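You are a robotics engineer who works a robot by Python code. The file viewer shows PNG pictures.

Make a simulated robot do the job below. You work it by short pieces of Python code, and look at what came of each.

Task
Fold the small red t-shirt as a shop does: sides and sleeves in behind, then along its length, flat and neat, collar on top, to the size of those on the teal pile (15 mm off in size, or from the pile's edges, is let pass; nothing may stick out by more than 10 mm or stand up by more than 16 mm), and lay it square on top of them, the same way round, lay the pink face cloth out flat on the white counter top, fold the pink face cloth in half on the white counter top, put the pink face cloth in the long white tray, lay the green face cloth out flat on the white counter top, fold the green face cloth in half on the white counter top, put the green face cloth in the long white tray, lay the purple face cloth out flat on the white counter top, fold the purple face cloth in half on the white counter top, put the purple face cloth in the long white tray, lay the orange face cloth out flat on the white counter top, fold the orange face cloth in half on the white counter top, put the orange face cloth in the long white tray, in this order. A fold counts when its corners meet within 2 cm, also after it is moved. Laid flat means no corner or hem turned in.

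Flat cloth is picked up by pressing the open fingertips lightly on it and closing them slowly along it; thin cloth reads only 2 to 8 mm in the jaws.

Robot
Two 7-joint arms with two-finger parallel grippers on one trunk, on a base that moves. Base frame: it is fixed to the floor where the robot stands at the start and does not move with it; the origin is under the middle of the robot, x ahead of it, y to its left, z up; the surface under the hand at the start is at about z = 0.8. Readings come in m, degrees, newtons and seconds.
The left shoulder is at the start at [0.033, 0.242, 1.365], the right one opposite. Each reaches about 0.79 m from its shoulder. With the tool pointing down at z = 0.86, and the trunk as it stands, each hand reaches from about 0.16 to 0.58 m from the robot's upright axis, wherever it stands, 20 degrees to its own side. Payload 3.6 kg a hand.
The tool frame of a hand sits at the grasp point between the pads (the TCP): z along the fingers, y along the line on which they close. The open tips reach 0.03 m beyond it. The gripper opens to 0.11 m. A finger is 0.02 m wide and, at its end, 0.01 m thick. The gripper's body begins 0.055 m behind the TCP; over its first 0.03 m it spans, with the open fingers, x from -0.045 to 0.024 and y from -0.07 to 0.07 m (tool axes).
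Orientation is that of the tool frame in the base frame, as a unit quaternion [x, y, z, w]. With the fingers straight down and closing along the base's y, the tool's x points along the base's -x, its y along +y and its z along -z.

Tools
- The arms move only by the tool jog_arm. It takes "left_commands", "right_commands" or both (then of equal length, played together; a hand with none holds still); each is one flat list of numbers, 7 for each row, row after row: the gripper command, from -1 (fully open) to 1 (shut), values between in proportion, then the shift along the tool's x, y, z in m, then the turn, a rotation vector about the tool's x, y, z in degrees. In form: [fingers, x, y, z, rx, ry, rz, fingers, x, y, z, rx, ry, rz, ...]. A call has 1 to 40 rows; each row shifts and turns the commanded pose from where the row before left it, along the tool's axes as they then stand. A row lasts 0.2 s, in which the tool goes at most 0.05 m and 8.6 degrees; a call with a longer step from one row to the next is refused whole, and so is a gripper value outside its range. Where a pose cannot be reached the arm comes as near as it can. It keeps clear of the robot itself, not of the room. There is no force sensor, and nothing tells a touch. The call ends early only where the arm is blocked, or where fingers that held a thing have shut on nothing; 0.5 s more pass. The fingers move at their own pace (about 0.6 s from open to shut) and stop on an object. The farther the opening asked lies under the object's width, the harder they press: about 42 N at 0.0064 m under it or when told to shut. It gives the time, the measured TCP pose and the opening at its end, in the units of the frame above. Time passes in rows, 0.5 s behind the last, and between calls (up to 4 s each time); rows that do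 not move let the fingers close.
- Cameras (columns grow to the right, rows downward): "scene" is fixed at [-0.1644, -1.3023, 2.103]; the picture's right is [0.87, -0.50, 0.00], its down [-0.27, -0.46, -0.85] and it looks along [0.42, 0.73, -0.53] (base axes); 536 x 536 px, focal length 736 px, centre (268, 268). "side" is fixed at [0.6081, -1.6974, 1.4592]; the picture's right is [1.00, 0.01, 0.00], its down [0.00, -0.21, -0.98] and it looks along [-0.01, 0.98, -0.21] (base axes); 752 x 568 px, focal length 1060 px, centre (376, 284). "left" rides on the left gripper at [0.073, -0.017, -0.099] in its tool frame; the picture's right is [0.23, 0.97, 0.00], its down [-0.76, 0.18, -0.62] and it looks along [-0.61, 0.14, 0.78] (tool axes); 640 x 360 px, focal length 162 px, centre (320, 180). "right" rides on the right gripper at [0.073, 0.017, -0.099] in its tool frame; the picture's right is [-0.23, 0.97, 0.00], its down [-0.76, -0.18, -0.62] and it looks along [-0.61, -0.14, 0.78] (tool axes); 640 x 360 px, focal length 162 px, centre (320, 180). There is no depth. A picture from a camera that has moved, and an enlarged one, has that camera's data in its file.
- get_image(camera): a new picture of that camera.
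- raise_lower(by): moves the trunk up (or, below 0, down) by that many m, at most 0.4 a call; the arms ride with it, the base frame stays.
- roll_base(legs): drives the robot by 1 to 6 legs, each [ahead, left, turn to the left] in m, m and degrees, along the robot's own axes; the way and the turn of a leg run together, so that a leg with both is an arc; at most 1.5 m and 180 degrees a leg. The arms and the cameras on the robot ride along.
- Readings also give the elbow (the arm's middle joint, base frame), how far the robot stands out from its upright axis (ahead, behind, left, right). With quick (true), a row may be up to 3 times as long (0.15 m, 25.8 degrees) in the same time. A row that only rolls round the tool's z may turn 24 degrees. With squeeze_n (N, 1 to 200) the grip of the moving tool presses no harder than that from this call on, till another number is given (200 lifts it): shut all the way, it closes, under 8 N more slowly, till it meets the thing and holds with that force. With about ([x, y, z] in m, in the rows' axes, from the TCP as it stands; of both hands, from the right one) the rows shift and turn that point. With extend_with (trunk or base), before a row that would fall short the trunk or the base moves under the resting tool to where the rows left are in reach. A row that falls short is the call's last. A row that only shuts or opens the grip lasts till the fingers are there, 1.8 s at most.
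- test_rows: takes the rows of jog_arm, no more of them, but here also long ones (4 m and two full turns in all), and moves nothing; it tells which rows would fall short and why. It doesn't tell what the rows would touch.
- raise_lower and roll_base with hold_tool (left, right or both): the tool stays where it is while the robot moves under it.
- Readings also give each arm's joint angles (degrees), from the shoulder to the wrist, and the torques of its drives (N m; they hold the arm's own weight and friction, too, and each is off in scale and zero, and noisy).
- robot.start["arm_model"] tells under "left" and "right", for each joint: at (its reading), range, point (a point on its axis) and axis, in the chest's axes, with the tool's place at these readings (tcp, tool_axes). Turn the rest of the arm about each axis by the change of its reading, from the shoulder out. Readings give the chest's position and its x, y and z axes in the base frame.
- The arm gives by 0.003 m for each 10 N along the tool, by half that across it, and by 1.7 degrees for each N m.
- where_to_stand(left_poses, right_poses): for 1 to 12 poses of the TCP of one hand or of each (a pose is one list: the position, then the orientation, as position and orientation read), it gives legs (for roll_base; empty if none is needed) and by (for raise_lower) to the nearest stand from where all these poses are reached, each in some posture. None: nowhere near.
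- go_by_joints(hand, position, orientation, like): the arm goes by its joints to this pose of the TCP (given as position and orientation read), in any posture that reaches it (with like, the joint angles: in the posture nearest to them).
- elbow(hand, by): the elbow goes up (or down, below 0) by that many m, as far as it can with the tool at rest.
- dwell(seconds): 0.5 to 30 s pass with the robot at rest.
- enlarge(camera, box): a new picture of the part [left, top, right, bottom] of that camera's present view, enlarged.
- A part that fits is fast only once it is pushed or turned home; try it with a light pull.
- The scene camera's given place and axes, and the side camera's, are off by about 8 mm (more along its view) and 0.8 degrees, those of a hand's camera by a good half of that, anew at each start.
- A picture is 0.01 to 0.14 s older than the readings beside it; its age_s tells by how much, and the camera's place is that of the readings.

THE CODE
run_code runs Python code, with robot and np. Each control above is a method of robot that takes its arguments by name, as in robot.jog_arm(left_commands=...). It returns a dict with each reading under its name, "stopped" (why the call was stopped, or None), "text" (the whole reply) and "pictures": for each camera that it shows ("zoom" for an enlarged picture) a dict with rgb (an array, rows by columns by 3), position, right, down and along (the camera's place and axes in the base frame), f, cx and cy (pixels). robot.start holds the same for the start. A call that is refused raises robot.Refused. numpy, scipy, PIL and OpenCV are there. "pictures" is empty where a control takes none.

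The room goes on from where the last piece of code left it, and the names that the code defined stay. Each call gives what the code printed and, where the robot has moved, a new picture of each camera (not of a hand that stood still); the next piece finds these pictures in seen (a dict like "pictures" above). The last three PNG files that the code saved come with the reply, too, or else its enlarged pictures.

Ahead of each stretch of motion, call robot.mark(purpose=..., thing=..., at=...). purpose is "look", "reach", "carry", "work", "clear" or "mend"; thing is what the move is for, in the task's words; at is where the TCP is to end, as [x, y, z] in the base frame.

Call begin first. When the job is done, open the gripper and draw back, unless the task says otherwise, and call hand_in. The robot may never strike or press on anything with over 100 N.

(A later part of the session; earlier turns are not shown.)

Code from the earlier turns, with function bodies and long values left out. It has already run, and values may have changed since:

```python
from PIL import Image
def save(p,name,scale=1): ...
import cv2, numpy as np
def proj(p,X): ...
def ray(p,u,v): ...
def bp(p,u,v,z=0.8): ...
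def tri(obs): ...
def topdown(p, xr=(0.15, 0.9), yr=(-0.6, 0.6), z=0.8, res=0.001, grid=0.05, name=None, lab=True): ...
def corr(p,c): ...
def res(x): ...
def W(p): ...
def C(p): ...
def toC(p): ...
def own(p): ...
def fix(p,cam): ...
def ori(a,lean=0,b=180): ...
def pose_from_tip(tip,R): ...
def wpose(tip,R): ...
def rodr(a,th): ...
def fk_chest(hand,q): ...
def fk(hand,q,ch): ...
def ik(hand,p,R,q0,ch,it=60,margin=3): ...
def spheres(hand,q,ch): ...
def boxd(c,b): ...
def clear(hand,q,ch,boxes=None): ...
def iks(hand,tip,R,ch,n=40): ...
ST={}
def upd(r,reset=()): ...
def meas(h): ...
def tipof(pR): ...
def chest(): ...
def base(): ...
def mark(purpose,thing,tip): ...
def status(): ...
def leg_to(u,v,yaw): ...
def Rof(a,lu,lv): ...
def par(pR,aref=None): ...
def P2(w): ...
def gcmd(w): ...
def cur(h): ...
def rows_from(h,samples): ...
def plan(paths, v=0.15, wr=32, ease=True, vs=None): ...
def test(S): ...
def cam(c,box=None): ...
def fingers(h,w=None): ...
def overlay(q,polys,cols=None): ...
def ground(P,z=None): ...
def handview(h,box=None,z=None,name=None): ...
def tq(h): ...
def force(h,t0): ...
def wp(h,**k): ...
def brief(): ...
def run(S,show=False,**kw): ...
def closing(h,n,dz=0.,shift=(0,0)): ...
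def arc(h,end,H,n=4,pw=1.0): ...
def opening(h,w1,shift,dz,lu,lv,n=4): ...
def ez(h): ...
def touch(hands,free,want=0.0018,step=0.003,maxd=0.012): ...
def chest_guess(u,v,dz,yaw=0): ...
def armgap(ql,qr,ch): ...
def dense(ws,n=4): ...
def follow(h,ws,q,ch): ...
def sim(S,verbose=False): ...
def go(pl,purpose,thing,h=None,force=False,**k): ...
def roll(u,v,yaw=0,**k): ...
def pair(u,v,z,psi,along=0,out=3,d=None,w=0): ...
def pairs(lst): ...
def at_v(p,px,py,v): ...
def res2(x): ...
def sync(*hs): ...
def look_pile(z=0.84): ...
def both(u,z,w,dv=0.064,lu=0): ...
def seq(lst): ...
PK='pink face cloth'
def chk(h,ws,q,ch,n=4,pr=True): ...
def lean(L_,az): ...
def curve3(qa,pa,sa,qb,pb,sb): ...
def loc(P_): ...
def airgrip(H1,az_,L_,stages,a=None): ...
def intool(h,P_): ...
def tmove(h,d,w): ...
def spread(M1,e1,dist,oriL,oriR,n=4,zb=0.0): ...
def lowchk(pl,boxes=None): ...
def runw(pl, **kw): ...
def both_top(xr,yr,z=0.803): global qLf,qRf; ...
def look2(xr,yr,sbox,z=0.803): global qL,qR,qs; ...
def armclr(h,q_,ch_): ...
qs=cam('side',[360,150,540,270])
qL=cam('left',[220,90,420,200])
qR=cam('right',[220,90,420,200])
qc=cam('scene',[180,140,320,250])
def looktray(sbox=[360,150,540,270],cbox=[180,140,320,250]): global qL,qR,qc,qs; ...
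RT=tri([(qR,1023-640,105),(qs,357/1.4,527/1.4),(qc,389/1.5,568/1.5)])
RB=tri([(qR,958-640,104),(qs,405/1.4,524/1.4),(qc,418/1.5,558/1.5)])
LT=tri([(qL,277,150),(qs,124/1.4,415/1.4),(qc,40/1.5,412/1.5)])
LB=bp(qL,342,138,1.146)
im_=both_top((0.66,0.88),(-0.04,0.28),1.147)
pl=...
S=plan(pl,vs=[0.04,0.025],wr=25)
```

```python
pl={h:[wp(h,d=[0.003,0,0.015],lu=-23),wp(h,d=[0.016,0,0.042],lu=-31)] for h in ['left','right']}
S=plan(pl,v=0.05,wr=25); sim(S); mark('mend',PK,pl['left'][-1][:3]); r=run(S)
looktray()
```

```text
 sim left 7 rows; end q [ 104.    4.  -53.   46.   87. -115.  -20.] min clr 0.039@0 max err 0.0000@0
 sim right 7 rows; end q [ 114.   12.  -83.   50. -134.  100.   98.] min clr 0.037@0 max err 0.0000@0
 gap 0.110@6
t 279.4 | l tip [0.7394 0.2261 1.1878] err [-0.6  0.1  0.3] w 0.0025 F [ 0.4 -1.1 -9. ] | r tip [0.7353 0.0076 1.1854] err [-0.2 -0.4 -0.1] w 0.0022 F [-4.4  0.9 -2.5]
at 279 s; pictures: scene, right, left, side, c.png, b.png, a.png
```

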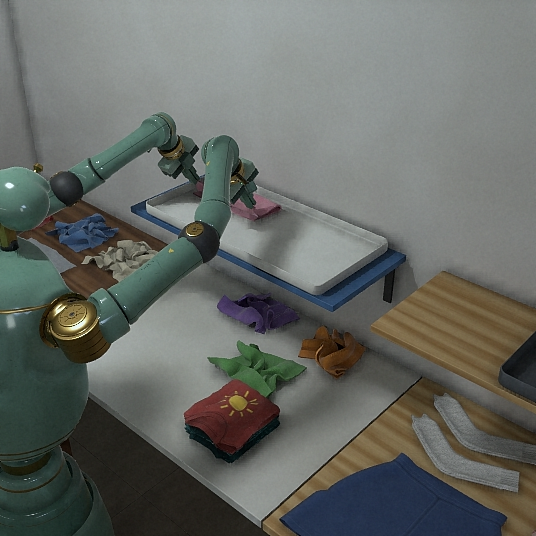

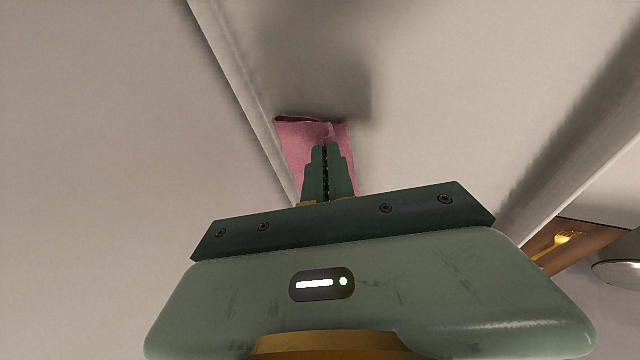

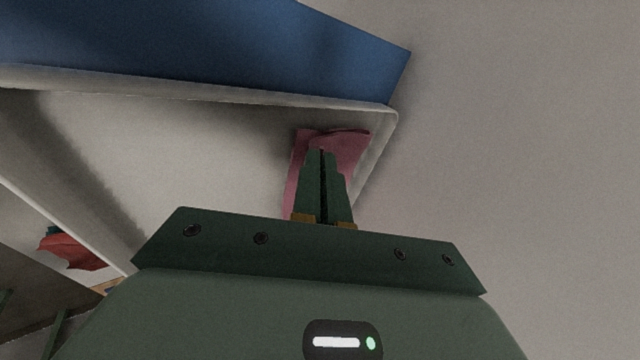

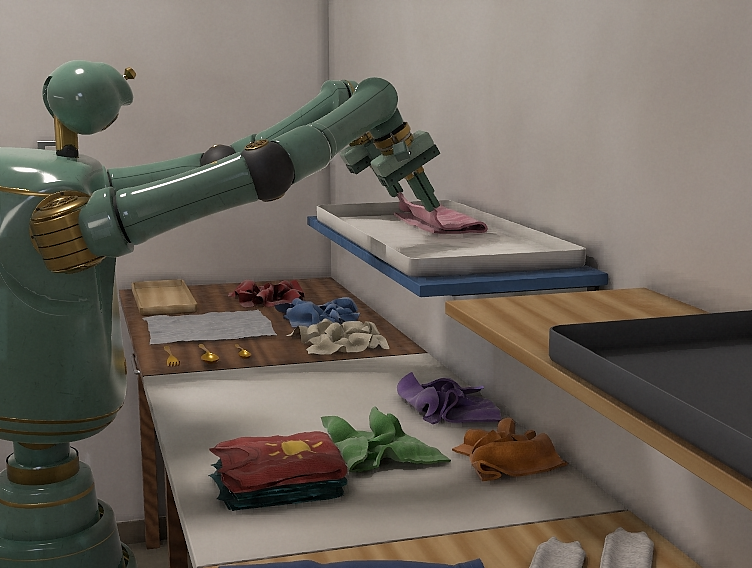

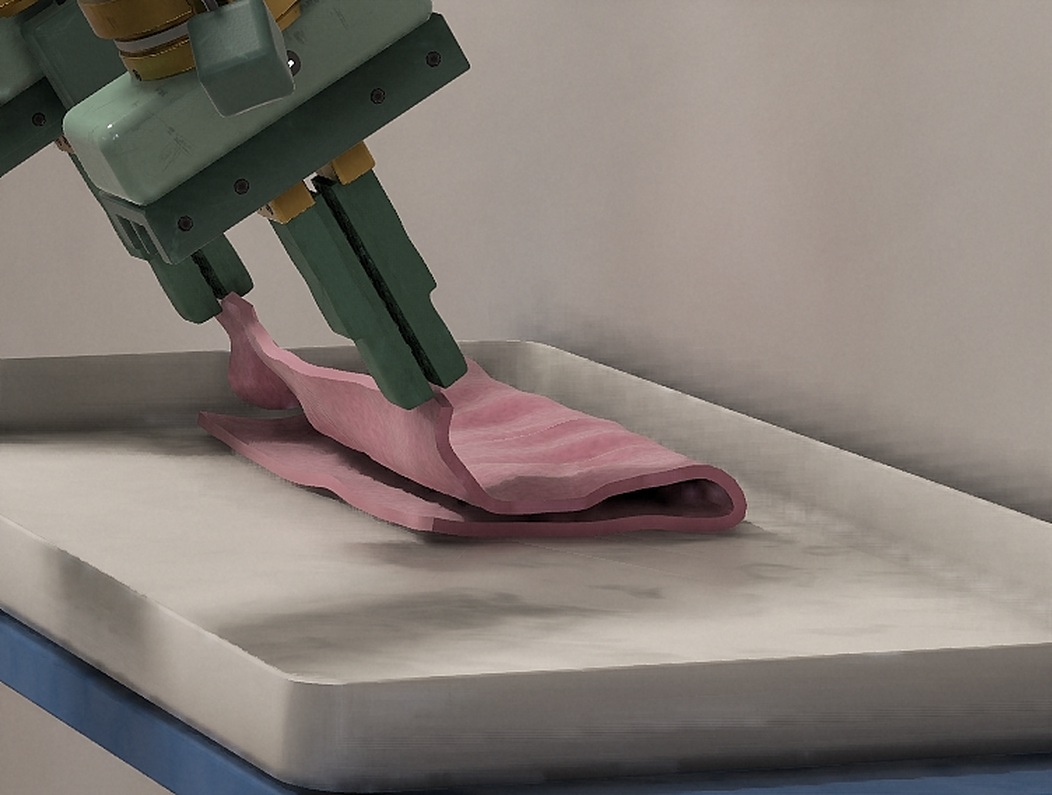

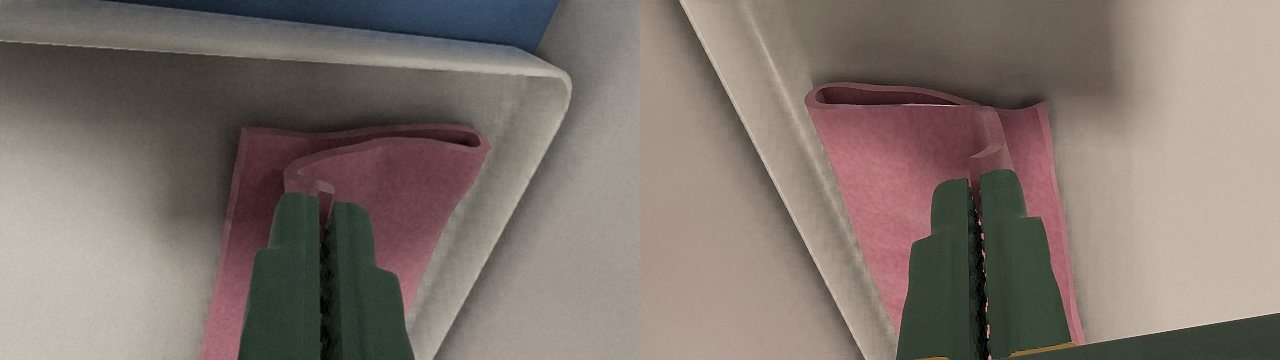

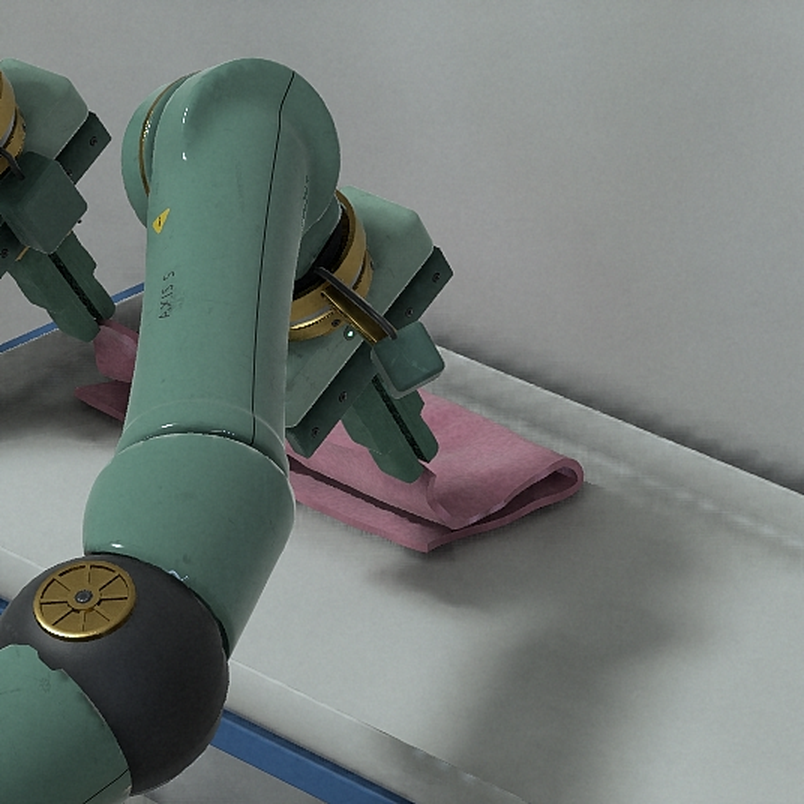

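```python
RB=tri([(qR,1044-640,103),(qs,432/1.4,524/1.4),(qc,428/1.5,547/1.5)]); LB=tri([(qL,244,129),(qs,200/1.4,418/1.4),(qc,77/1.5,392/1.5)]); print(RB,LB)
prof=[(0.772,1.213,-42),(0.808,1.232,-52)]
pl={'left':[[u_+0.004,0.227,z_+0.002,90,l_,2,0] for u_,z_,l_ in prof],'right':[[u_,0.007,z_,-90,l_,-1,0] for u_,z_,l_ in prof]}
S=plan(pl,v=0.07,wr=25); sim(S); test(S); r=run(S)
looktray()
```

```text
(array([ 0.7297, -0.006 ,  1.1487]), [np.float64(0.0015), np.float64(0.0013), np.float64(0.0019)]) (array([0.733 , 0.2373, 1.1479]), [np.float64(0.0017), np.float64(0.0012), np.float64(0.0006)])
 sim left 8 rows; end q [105.   3. -57.  41.  66. -85. -33.] min clr 0.061@0 max err 0.0000@0
 sim right 8 rows; end q [ 112.    9.  -79.   45. -142.   79.  106.] min clr 0.059@0 max err 0.0000@0
 gap 0.111@0
 test: every row is in reach
EXTRA ['stopped in row 4 (right hand): the held thing left the tool; the commanded pose is now the measured one']
STOPPED/short stopped in row 4 (right hand): the held thing left the tool; the commanded pose is now the measured one
t 280.5 base [0.028 0.121 0.3  ] chest [0.0796 0.1237 1.1948] stopped stopped in row 4 (right hand): the held thing left the tool; the commanded pose is now the measured one
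left tip [0.7658 0.2274 1.2093] err [-46.2   0.4 -24.7] w 0.0025 q [104.4, 4.4, -53.4, 46.0, 78.8, -105.2, -24.7] tq [19.7, 2.03, 3.08, 2.98, -0.58, 0.43, -0.11] clr 0.067
right tip [0.7625 0.0074 1.207 ] err [-45.5   0.4 -25. ] w 0.0 q [114.2, 10.8, -81.5, 48.9, -136.8, 93.0, 100.7] tq [17.52, 1.47, 5.53, -1.08, -0.37, -0.53, 0.23] clr 0.065
Traceback (most recent call last):
  File "code137", line 4, in <module>
    S=plan(pl,v=0.07,wr=25); sim(S); test(S); r=run(S)
                                                ~~~^^^
  File "code16", line 7, in run
    with contextlib.redirect_stdout(b): r=_run0(S,show=show,**kw)
                                          ~~~~~^^^^^^^^^^^^^^^^^^
  File "code12", line 64, in run
    raise RuntimeError('stopped')
RuntimeError: stopped
at 281 s; pictures: scene, right, left, side
```

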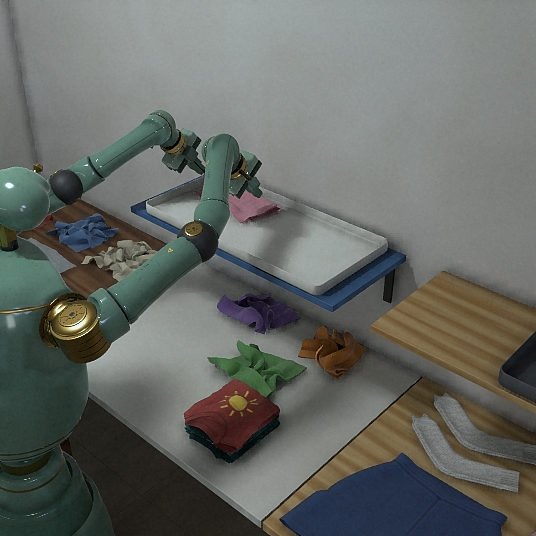

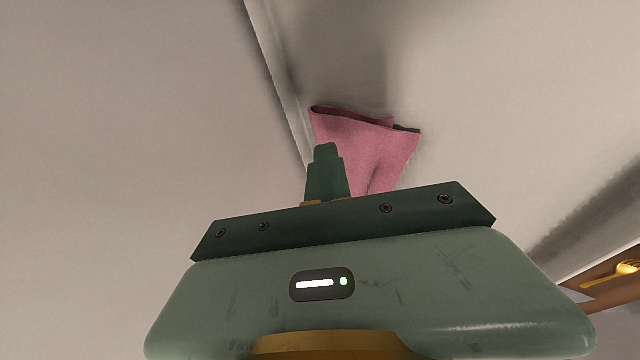

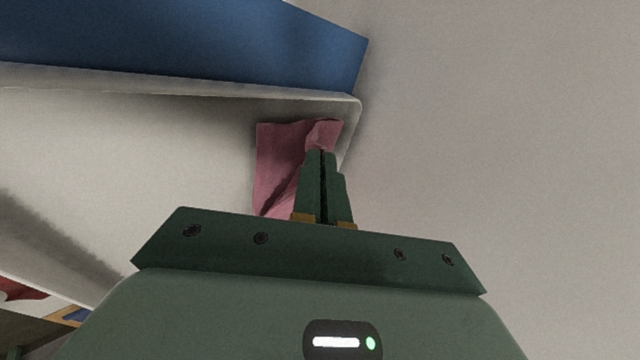

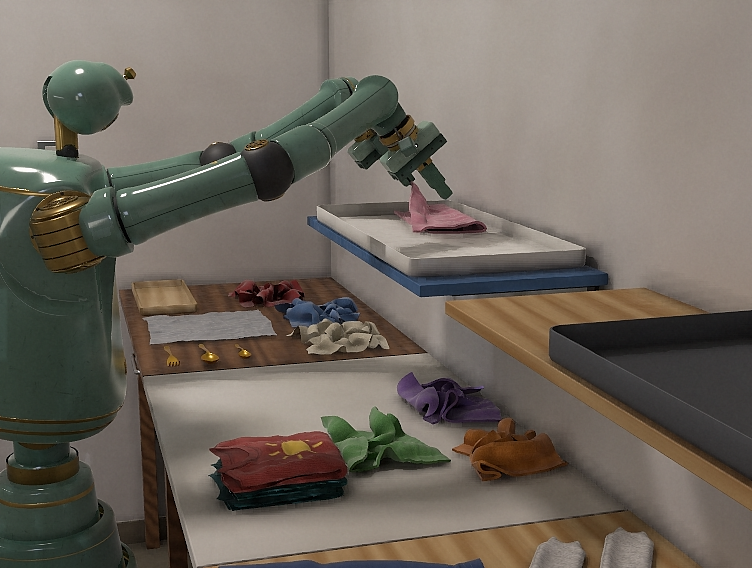

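```python
sync('left','right'); print(cur('left'),cur('right'))
qs=cam('side',[380,160,510,255]); save(qs,'c.png',1.4)
qL=cam('left',[220,90,420,230]); qR=cam('right',[270,80,470,220])
Image.fromarray(np.hstack([qL['rgb'],qR['rgb']])).save('b.png')
qc=cam('scene',[180,140,320,250]); save(qc,'a.png',1.5)
```

```text
[  0.7658   0.2274   1.2093  89.9849 -39.2113   1.589    0.    ] [  0.7625   0.0074   1.207  -89.9429 -38.9845  -0.8914   0.    ]
at 281 s; pictures: c.png, b.png, a.png
```

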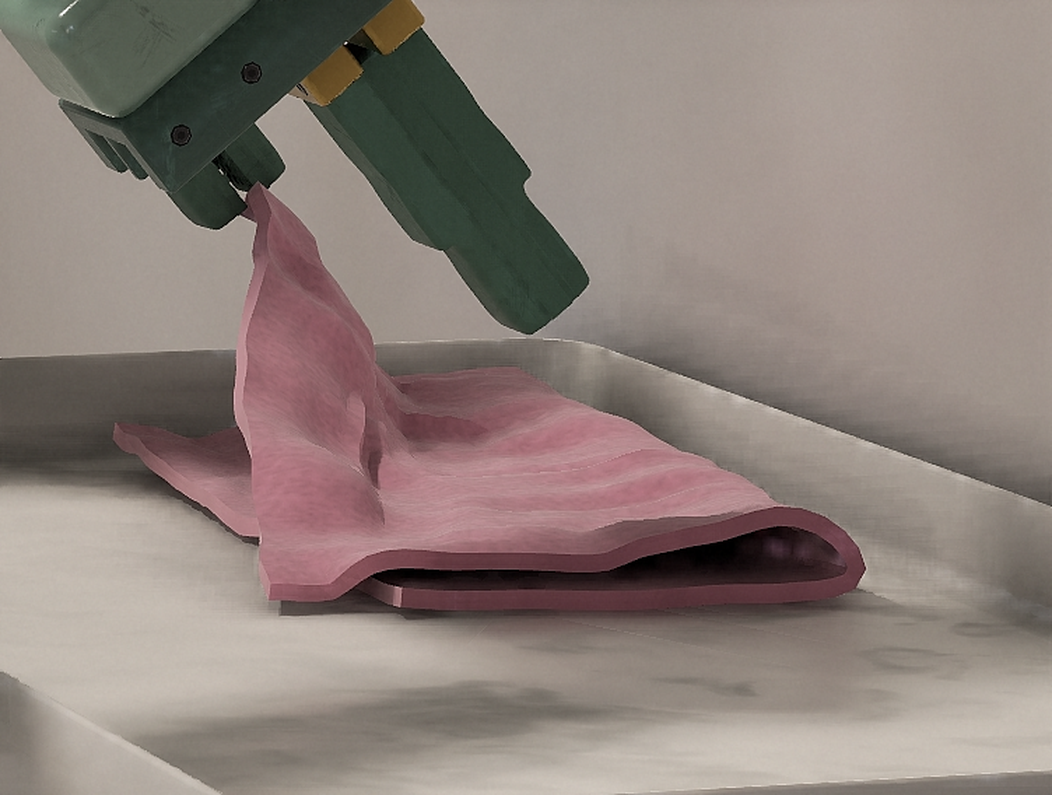

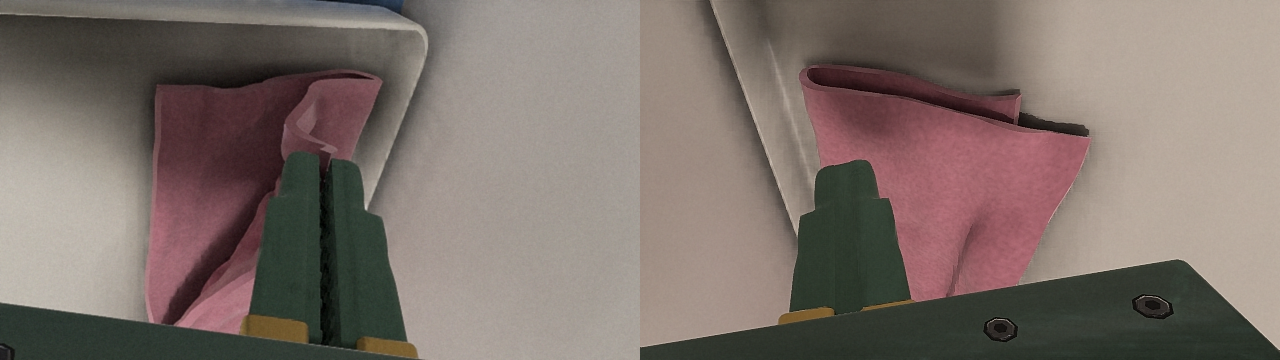

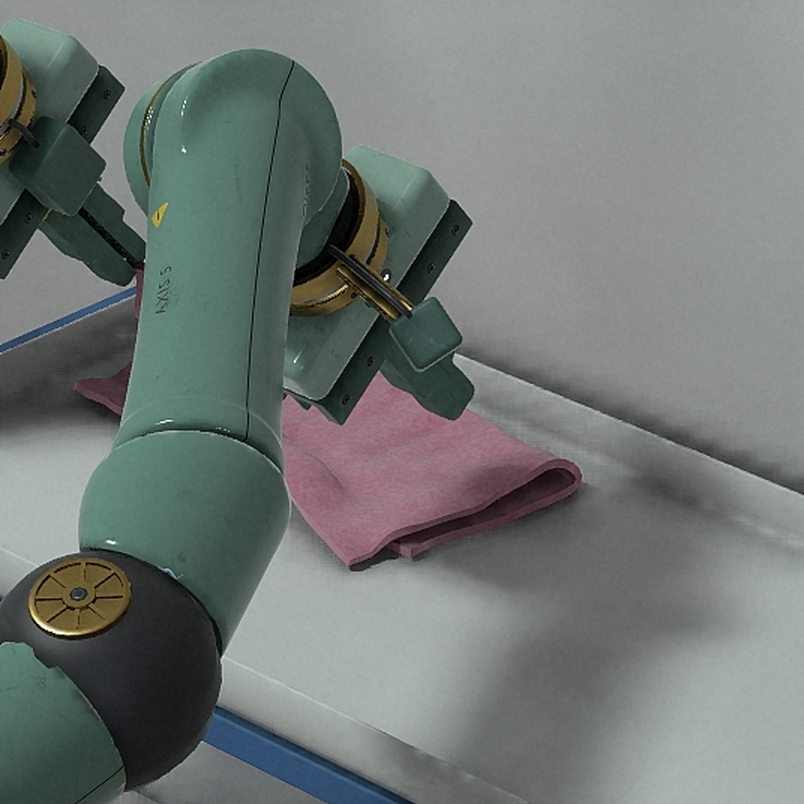

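```python
RT=tri([(qR,1089-640,136),(qs,270/1.4,592/1.4),(qc,350/1.5,566/1.5)]); RB=tri([(qR,1019-640,95),(qs,400/1.4,597/1.4),(qc,411/1.5,551/1.5)])
LB=tri([(qL,158,86),(qs,117/1.4,431/1.4),(qc,76/1.5,386/1.5)]); print(RT,RB,LB)
qRf=cam('right'); topdown(qRf,xr=(0.66,0.88),yr=(-0.04,0.16),z=1.147,res=0.0003,grid=0.01,name='a.png')
pl={'right':[[0.738,0.018,1.185,-90,-26,-3,0.026],[0.717,0.026,1.162,-90,-12,-4,0.034],[0.7155,0.026,1.149,-90,-9,-3,0.034]]}
S=plan(pl,vs=[0.08,0.06,0.03],wr=28); sim(S); test(S)
```

```text
(array([0.6977, 0.013 , 1.1464]), [np.float64(0.0011), np.float64(0.0001), np.float64(0.001)]) (array([ 0.7232, -0.0017,  1.1476]), [np.float64(0.0011), np.float64(0.0012), np.float64(0.002)]) (array([0.7333, 0.2377, 1.1513]), [np.float64(0.0017), np.float64(0.0007), np.float64(0.001)])
 sim right 9 rows; end q [ 115.  -11. -102.    4. -112.  116.   66.] min clr 0.047@8 max err 0.0170@7
 gap 0.102@8
 test: right hand would fall short: row 5, 6, 7 (row 5: the arm is stretched; short by 0.004 m and 3.0 degrees; no clear posture reaches the last pose from here; it does with the base 0.1 m ahead and 0.0 to the left; it does with the tool turned by [9.0, -29.0, -2.0] degrees about the base axes; with extend_with the robot looks for a place from which the rows are in reach)
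at 281 s; pictures: scene, side, a.png
```

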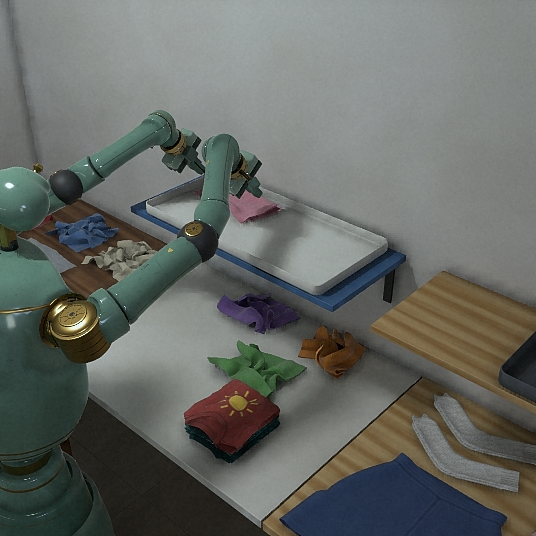

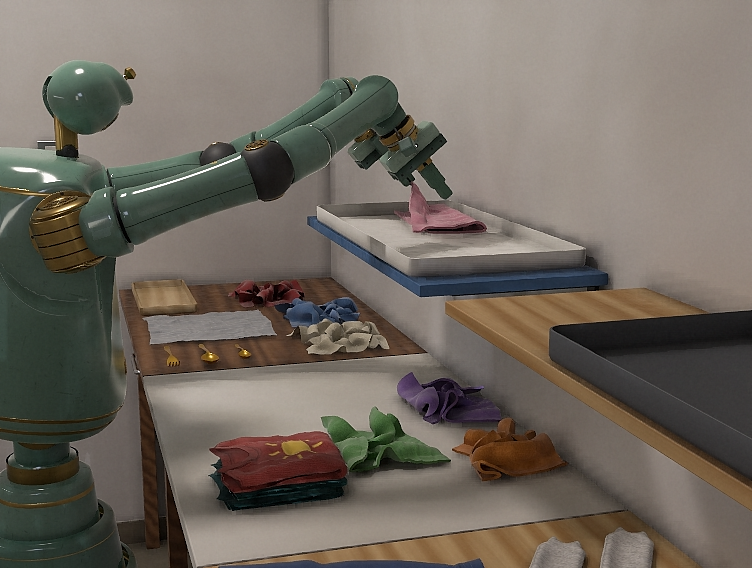

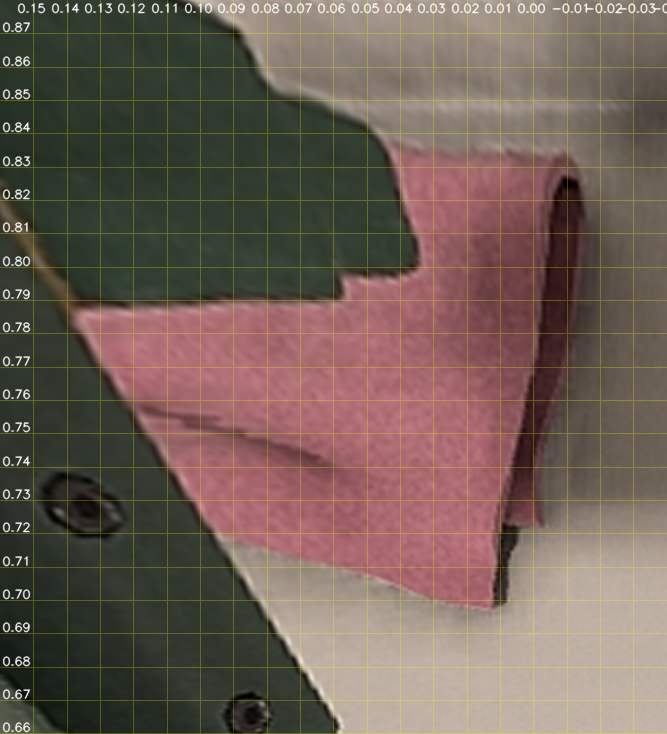

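```python
print(chest()[0], chest_guess(0.028,0.121,-0.17)[0], chest_guess(0.028,0.121,-0.07)[0], chest_guess(0.028,0.121,0.0)[0])
wsR=[list(cur('right')),[0.738,0.018,1.185,-90,-26,-3,0.026],[0.714,0.026,1.162,-90,-12,-3,0.034],[0.712,0.026,1.147,-90,-8,-2,0.034],[0.724,0.026,1.147,-90,-8,-2,0.0]]
for bu,bv,dz in [(0.028,0.121,-0.07),(0.028,0.121,0.0),(0.052,0.09,-0.17),(0.052,0.07,-0.17)]:
    print(bu,bv,dz); ch_=chest_guess(bu,bv,dz)
    Q_,E_=follow('right',dense(wsR,4),np.array(ST['right_joint angles']),ch_); print('  R',np.round(Q_[-1]),E_.max().round(4))
    Q_,E_=follow('left',dense([list(cur('left')),[0.81,0.227,1.232,90,-50,2,0],[0.738,0.227,1.155,90,-28,2,0]],4),np.array(ST['left_joint angles']),ch_); print('  L',np.round(Q_[3]),np.round(Q_[-1]),E_.max().round(4))
qs=cam('side',[60,330,240,540]); save(qs,'a.png',1)
print('counter front at v=0.12:',proj(cam('side'),np.array([0.23,0.12,0.798])))
```

```text
[0.0796 0.1237 1.1948] [0.079  0.121  1.1956] [0.059  0.121  1.2956] [0.045  0.121  1.3656]
0.028 0.121 -0.07
  R [ 108.   -4. -126.   24.  -79.   92.   85.] 0.0288
  L [ 93.   4. -60.  41.  61. -75. -35.] [  87.    6.  -56.   47.   78. -101.  -26.] 0.0
0.028 0.121 0.0
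  R [ 100.   -4. -133.   24.  -70.   82.   88.] 0.0373
  L [ 85.   2. -62.  34.  56. -64. -38.] [ 80.   3. -58.  39.  71. -88. -34.] 0.0
0.052 0.09 -0.17
  R [ 116.   -7.  -94.   19. -119.  116.   77.] 0.0152
  L [101.  11. -53.  56.  70. -96. -28.] [  97.   13.  -52.   62.   94. -123.  -12.] 0.0
0.052 0.07 -0.17
  R [ 119.   -9. -112.   20.  -97.  110.   82.] 0.0335
  L [101.  14. -52.  57.  71. -96. -29.] [  96.   16.  -51.   63.   95. -123.  -13.] 0.0
counter front at v=0.12: [156.0741 418.7362]
at 281 s; pictures: a.png
```

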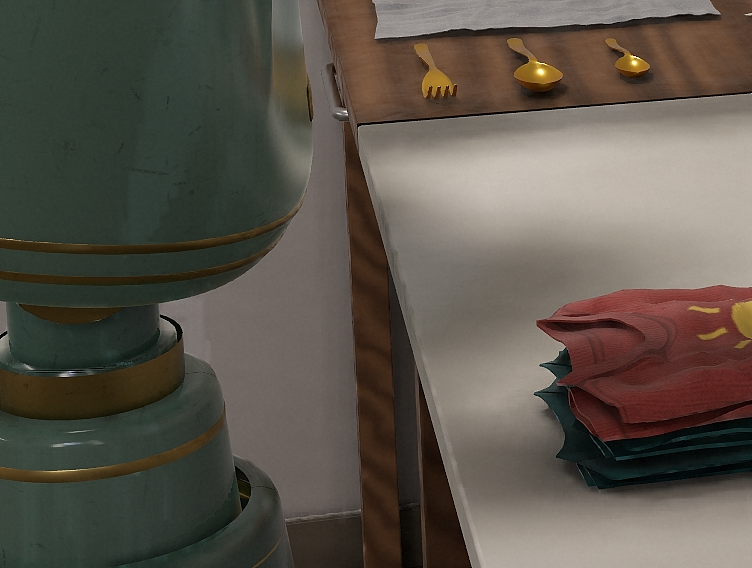

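```python
for bu,bv,dz in [(0.068,0.11,-0.17),(0.068,0.09,-0.17),(0.075,0.10,-0.12)]:
    print(bu,bv,dz); ch_=chest_guess(bu,bv,dz)
    q0,_=follow('right',[list(cur('right'))]*3,np.array(ST['right_joint angles']),ch_)
    Q_,E_=follow('right',dense(wsR,4),q0[-1],ch_); print('  R',np.round(Q_[-5]),np.round(Q_[-1]),E_.round(3))
    Q_,E_=follow('left',dense([list(cur('left')),[0.81,0.227,1.232,90,-50,2,0],[0.738,0.227,1.155,90,-28,2,0]],4),np.array(ST['left_joint angles']),ch_); print('  L',np.round(Q_[3]),np.round(Q_[-1]),E_.max().round(4))
```

```text
0.068 0.11 -0.17
  R [ 115.    2.  -89.   36. -124.  120.   83.] [ 115.   -4.  -91.   22. -124.  120.   76.] [0. 0. 0. 0. 0. 0. 0. 0. 0. 0. 0. 0. 0. 0. 0. 0.]
  L [ 100.   11.  -53.   61.   71. -100.  -22.] [  96.   13.  -53.   67.   97. -126.   -5.] 0.0
0.068 0.09 -0.17
  R [ 115.   -2.  -89.   31. -125.  120.   82.] [ 115.  -11.  -91.   11. -125.  120.   72.] [0.    0.    0.    0.    0.    0.    0.    0.    0.    0.    0.    0.    0.    0.    0.    0.002]
  L [ 100.   14.  -52.   62.   72. -100.  -23.] [  96.   16.  -52.   68.   98. -126.   -6.] 0.0
0.075 0.1 -0.12
  R [ 108.    4.  -88.   42. -125.  114.   90.] [ 108.   -0.  -89.   32. -124.  113.   85.] [0. 0. 0. 0. 0. 0. 0. 0. 0. 0. 0. 0. 0. 0. 0. 0.]
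  L [ 92.  15. -55.  67.  68. -96. -21.] [  89.   16.  -55.   71.   92. -120.   -8.] 0.0
at 281 s; pictures: none, as the robot has not moved
```

```python
mark('mend',PK,[0.712,0.026,1.147])
r=roll(0.066,0.135,0,hold_tool='both'); sync('left','right'); status()
pl={'right':[[0.738,0.018,1.185,-90,-26,-3,0.026],[0.713,0.026,1.162,-90,-12,-3,0.034],[0.712,0.026,1.149,-90,-8,-2,0.034]]}
S=plan(pl,vs=[0.08,0.06,0.03],wr=28); sim(S); test(S)
qs=cam('side',[380,160,510,255]); save(qs,'c.png',1.4)
```

```text
base [ 0.063   0.1368 -0.3   ]
t 282.2 | l tip [0.7658 0.2268 1.209 ] err [-0.  -0.6 -0.3] w 0.0025 F [-5.9  0.9 -8.2] | r tip [0.7618 0.0066 1.2071] err [-0.7 -0.8  0.2] w 0.0000 F [-9.3 -0.6 -1. ]
t 282.2 base [ 0.063  0.137 -0.3  ] chest [0.1172 0.1365 1.195 ] stopped None
left tip [0.7658 0.2268 1.209 ] err [0. 0. 0.] w 0.0025 q [100.9, 8.9, -53.3, 62.8, 84.5, -116.0, -11.1] tq [19.38, 1.28, 4.1, 2.18, -0.52, 0.2, -0.15] clr 0.066
right tip [0.7618 0.0066 1.2071] err [0. 0. 0.] w 0.0 q [114.9, 19.5, -82.4, 66.5, -138.3, 97.5, 107.5] tq [16.27, 0.07, 7.16, -2.04, -0.36, -0.5, 0.14] clr 0.065
 sim right 9 rows; end q [ 116.    6.  -90.   38. -124.  120.   82.] min clr 0.054@8 max err 0.0000@0
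 gap 0.106@8
 test: every row is in reach
at 282 s; pictures: scene, side, c.png
```

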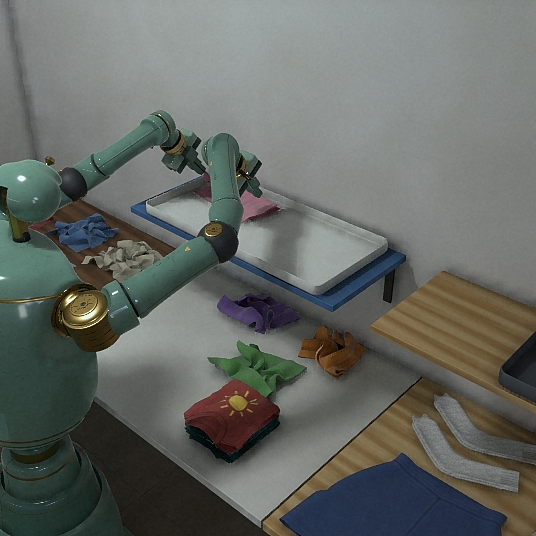

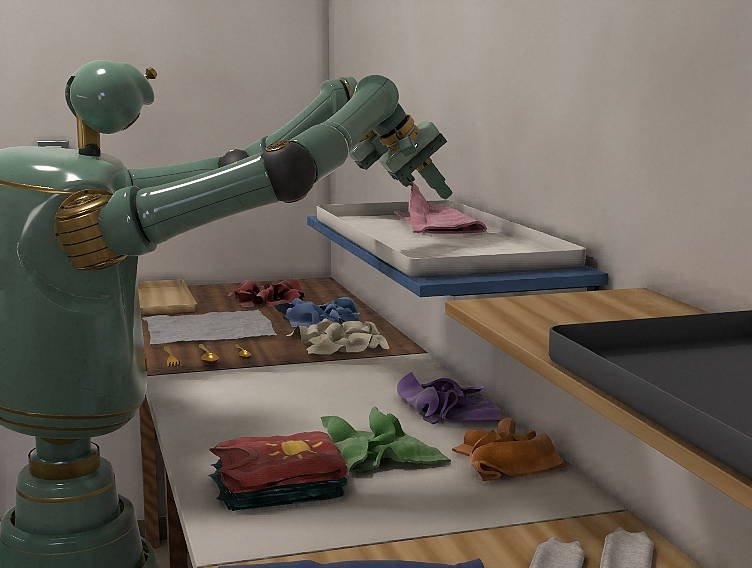

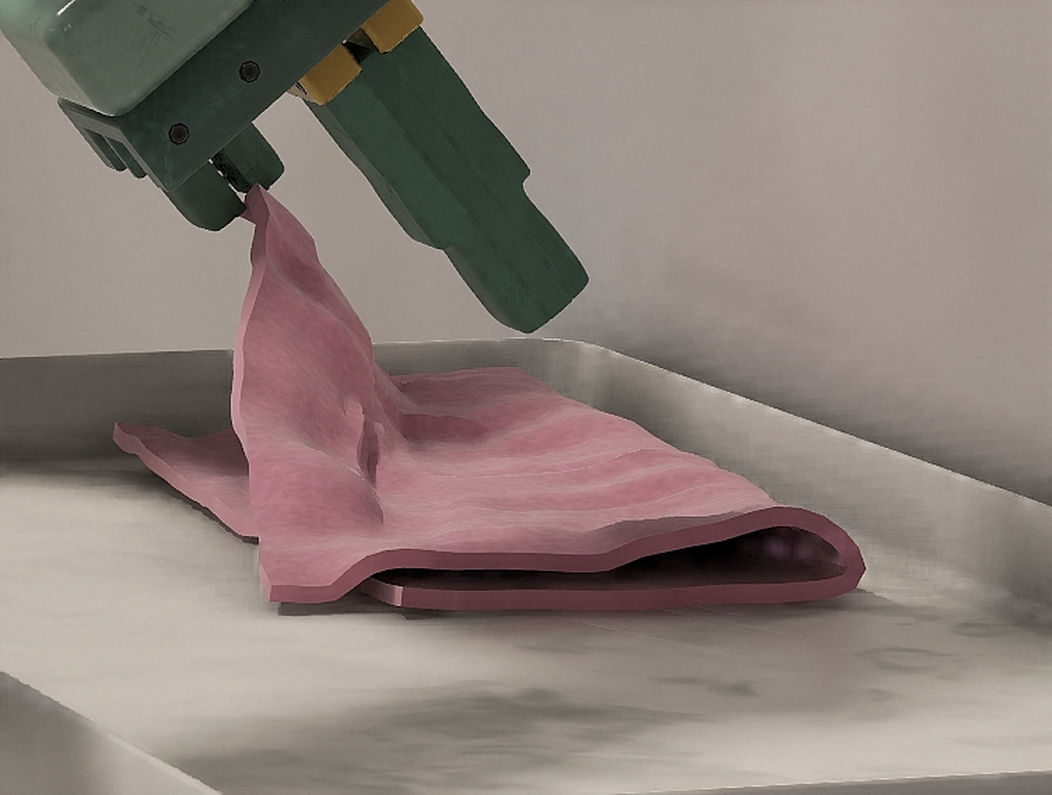

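```python
pl={'right':[[0.735,0.018,1.185,-90,-26,-3,0.022],[0.708,0.025,1.162,-90,-12,-3,0.027],[0.707,0.025,1.149,-90,-9,-1,0.027]]}
S=plan(pl,vs=[0.08,0.06,0.03],wr=28); r=run(S,squeeze_n=200)
touch(['right'],{'right':0.0001},want=0.0012,step=0.002,maxd=0.008)
qs=cam('side',[380,180,490,255]); save(qs,'c.png',1.4)
qR=cam('right',[250,100,390,190]); save(qR,'b.png',1.4)
```

```text
t 284.6 | l tip [0.7661 0.2268 1.2089] err [ 0.3 -0.  -0.1] w 0.0025 F [-3.9 -0.4 -7.6] | r tip [0.7074 0.0244 1.1484] err [ 0.4 -0.6 -0.6] w 0.0266 F [-2.7  2.1 -3. ]
t 285.2 | l tip [0.766  0.2269 1.209 ] err [ 0.2  0.1 -0. ] w 0.0025 F [-3.4 -0.4 -7.6] | r tip [0.7072 0.025  1.1465] err [ 0.2 -0.  -0.5] w 0.0266 F [-2.6  3.  -2.3]
t 285.6 | l tip [0.766  0.2269 1.209 ] err [ 0.2  0.1 -0. ] w 0.0025 F [-2.7 -0.7 -7.8] | r tip [0.7073 0.0257 1.1449] err [ 0.3  0.7 -0.1] w 0.0266 F [-2.   2.9 -2.4]
t 286.1 | l tip [0.7659 0.2269 1.209 ] err [ 0.1  0.1 -0. ] w 0.0025 F [-3.8 -0.2 -7.9] | r tip [0.7075 0.0252 1.1436] err [0.5 0.2 0.6] w 0.0266 F [-2.9  3.4 -1.3]
at 286 s; pictures: scene, right, side, c.png, b.png
```

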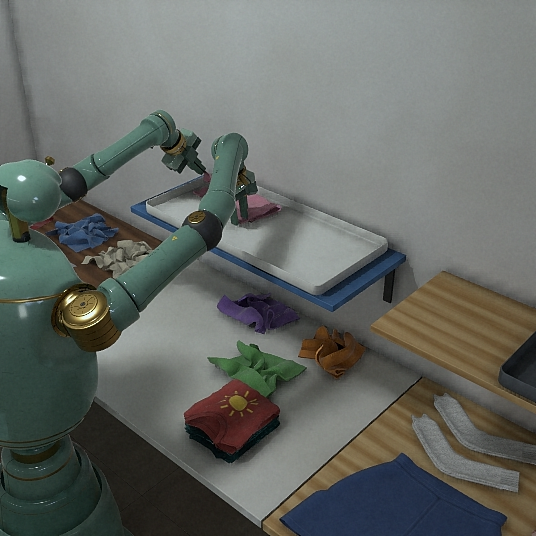

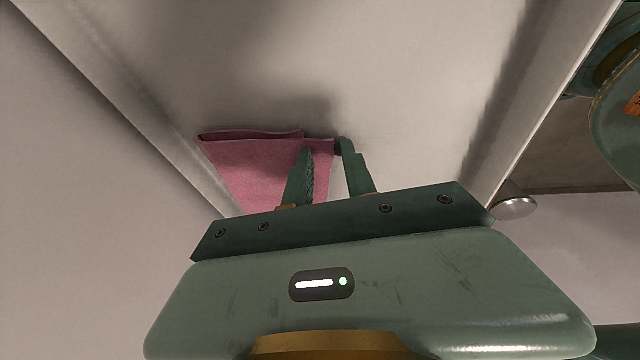

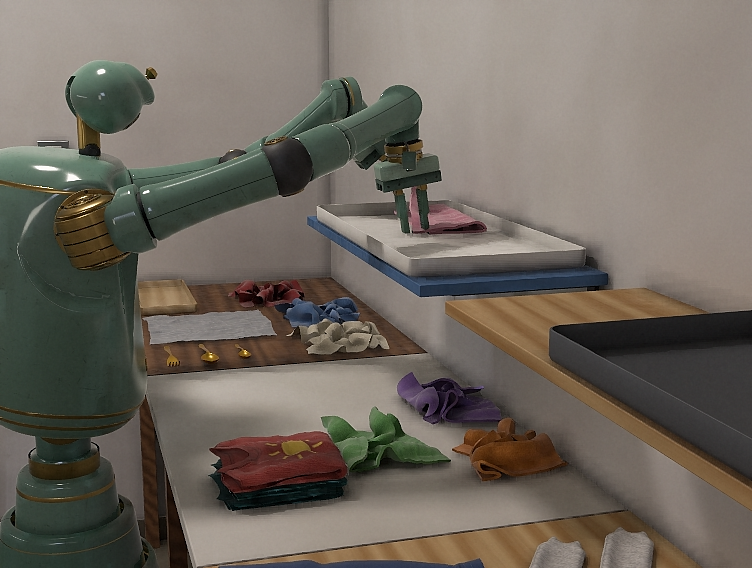

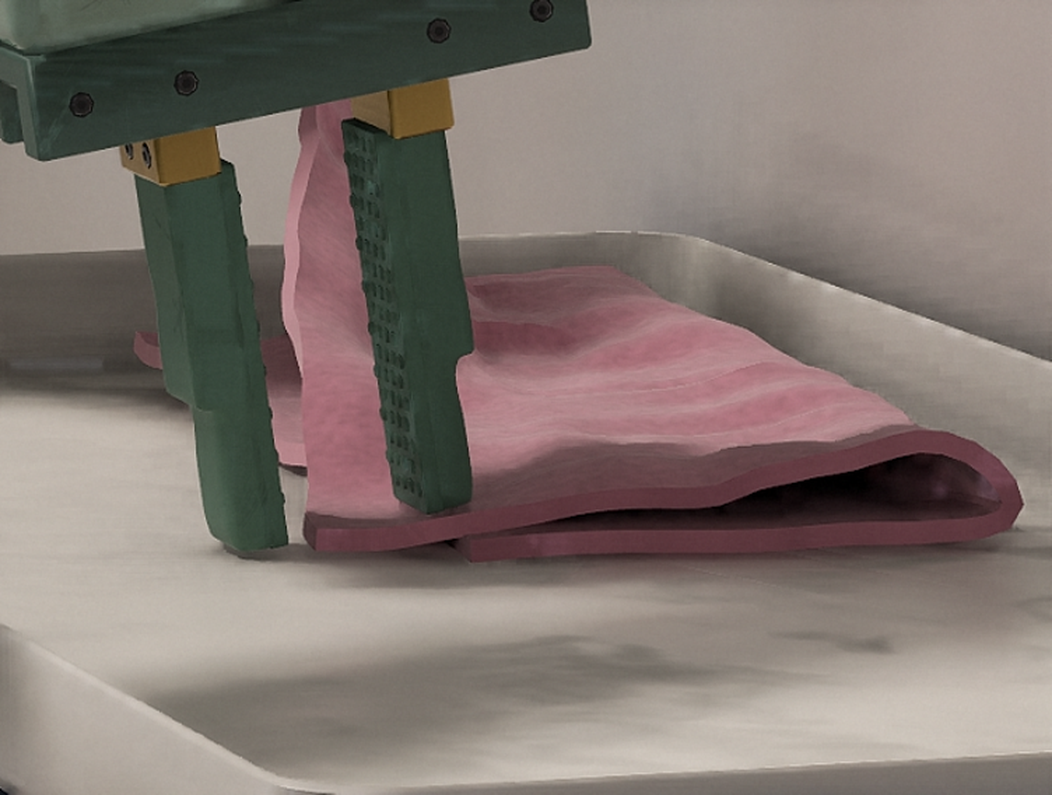

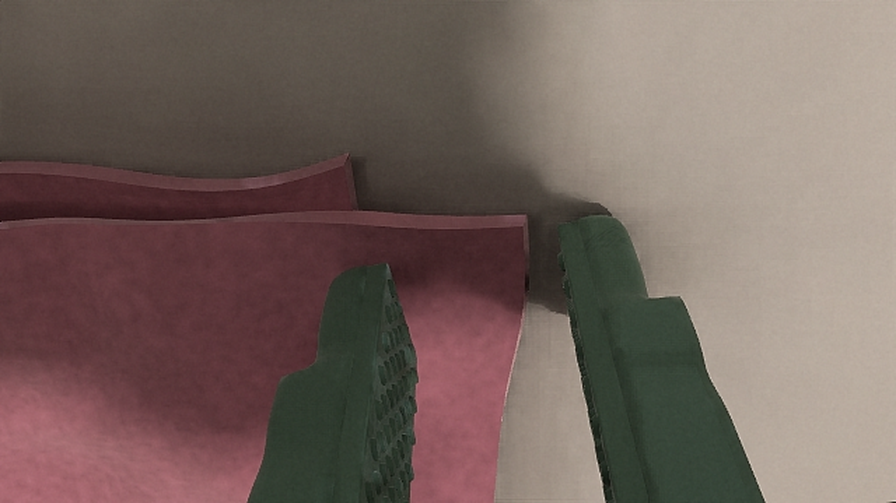

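```python
r=run({'right':closing('right',4,dz=-0.0003,shift=(0.009,0))},squeeze_n=20)
qs=cam('side',[380,180,490,255]); save(qs,'c.png',1.4)
qR=cam('right',[250,100,390,190]); save(qR,'b.png',1.4)
```

```text
t 287.7 | l tip [0.7654 0.2267 1.2091] err [-0.4 -0.1  0.1] w 0.0025 F [-2.9 -0.1 -7. ] | r tip [0.7162 0.0247 1.1452] err [ 0.2 -0.3  2.5] w 0.0029 F [-3.   1.2  5.3]
at 288 s; pictures: scene, right, side, c.png, b.png
```

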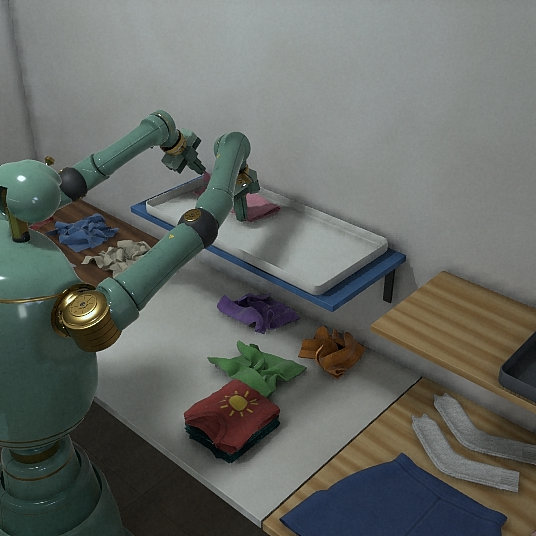

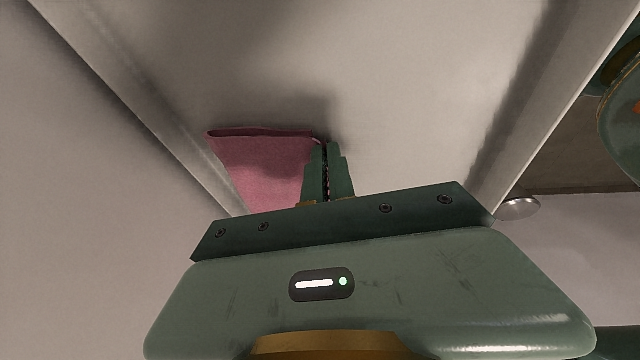

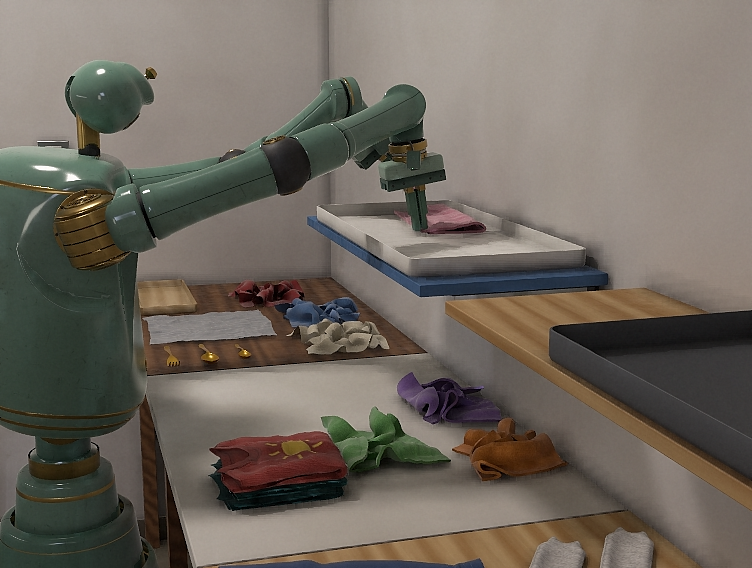

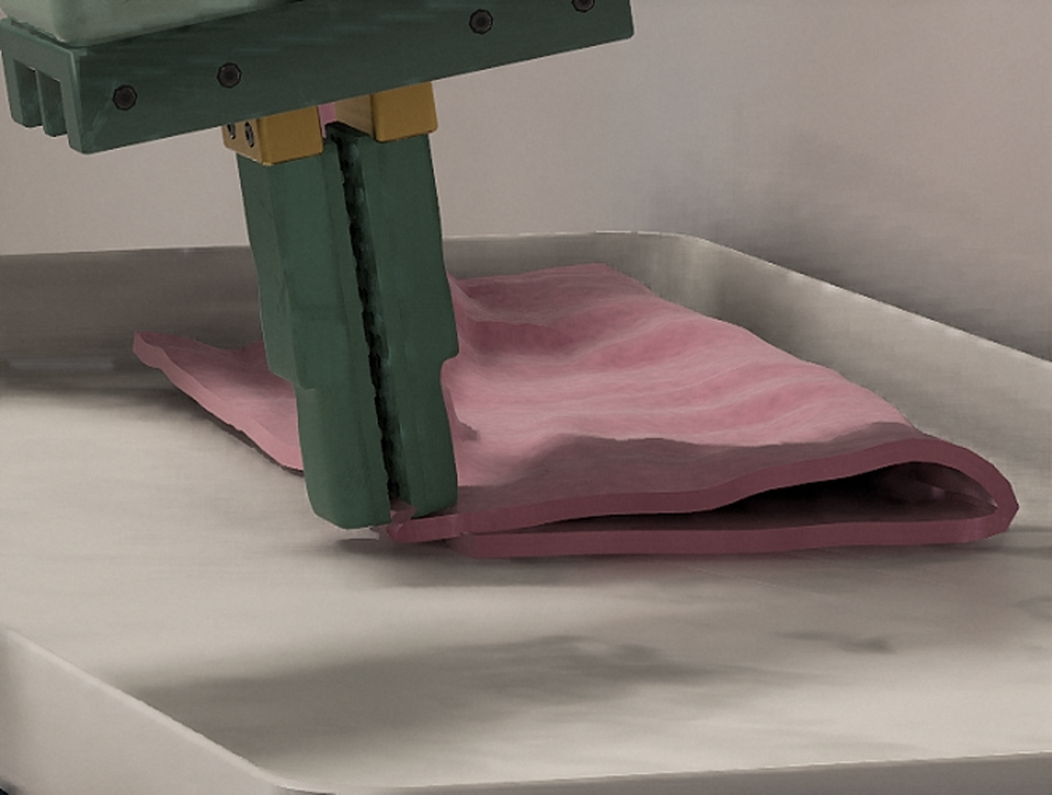

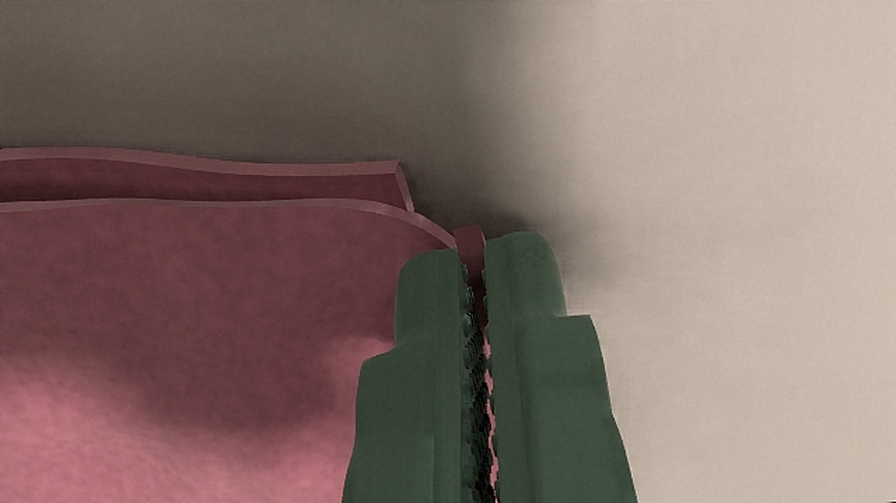

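```python
pl={'right':[wp('right',d=[0.003,0,0.015],lu=-12),[0.737,0.020,1.185,-90,-20,-1,0],[0.762,0.015,1.207,-90,-26,-1,0]]}
S=plan(pl,v=0.05,wr=20); sim(S); r=run(S)
qs=cam('side',[380,160,510,255]); save(qs,'c.png',1.4)
qR=cam('right',[250,100,390,190]); save(qR,'b.png',1.4)
```

```text
sim right 10 rows; end q [ 118.    8.  -86.   40. -129.  106.   89.] min clr 0.050@0 max err 0.0000@0
 gap 0.101@2
t 290.3 | l tip [0.766  0.2267 1.2088] err [ 0.1 -0.1 -0.2] w 0.0025 F [-4.  -0.  -7.9] | r tip [0.7622 0.0152 1.2066] err [ 0.2  0.2 -0.4] w 0.0025 F [-4.2  1.9 -1.4]
at 290 s; pictures: scene, right, side, c.png, b.png
```

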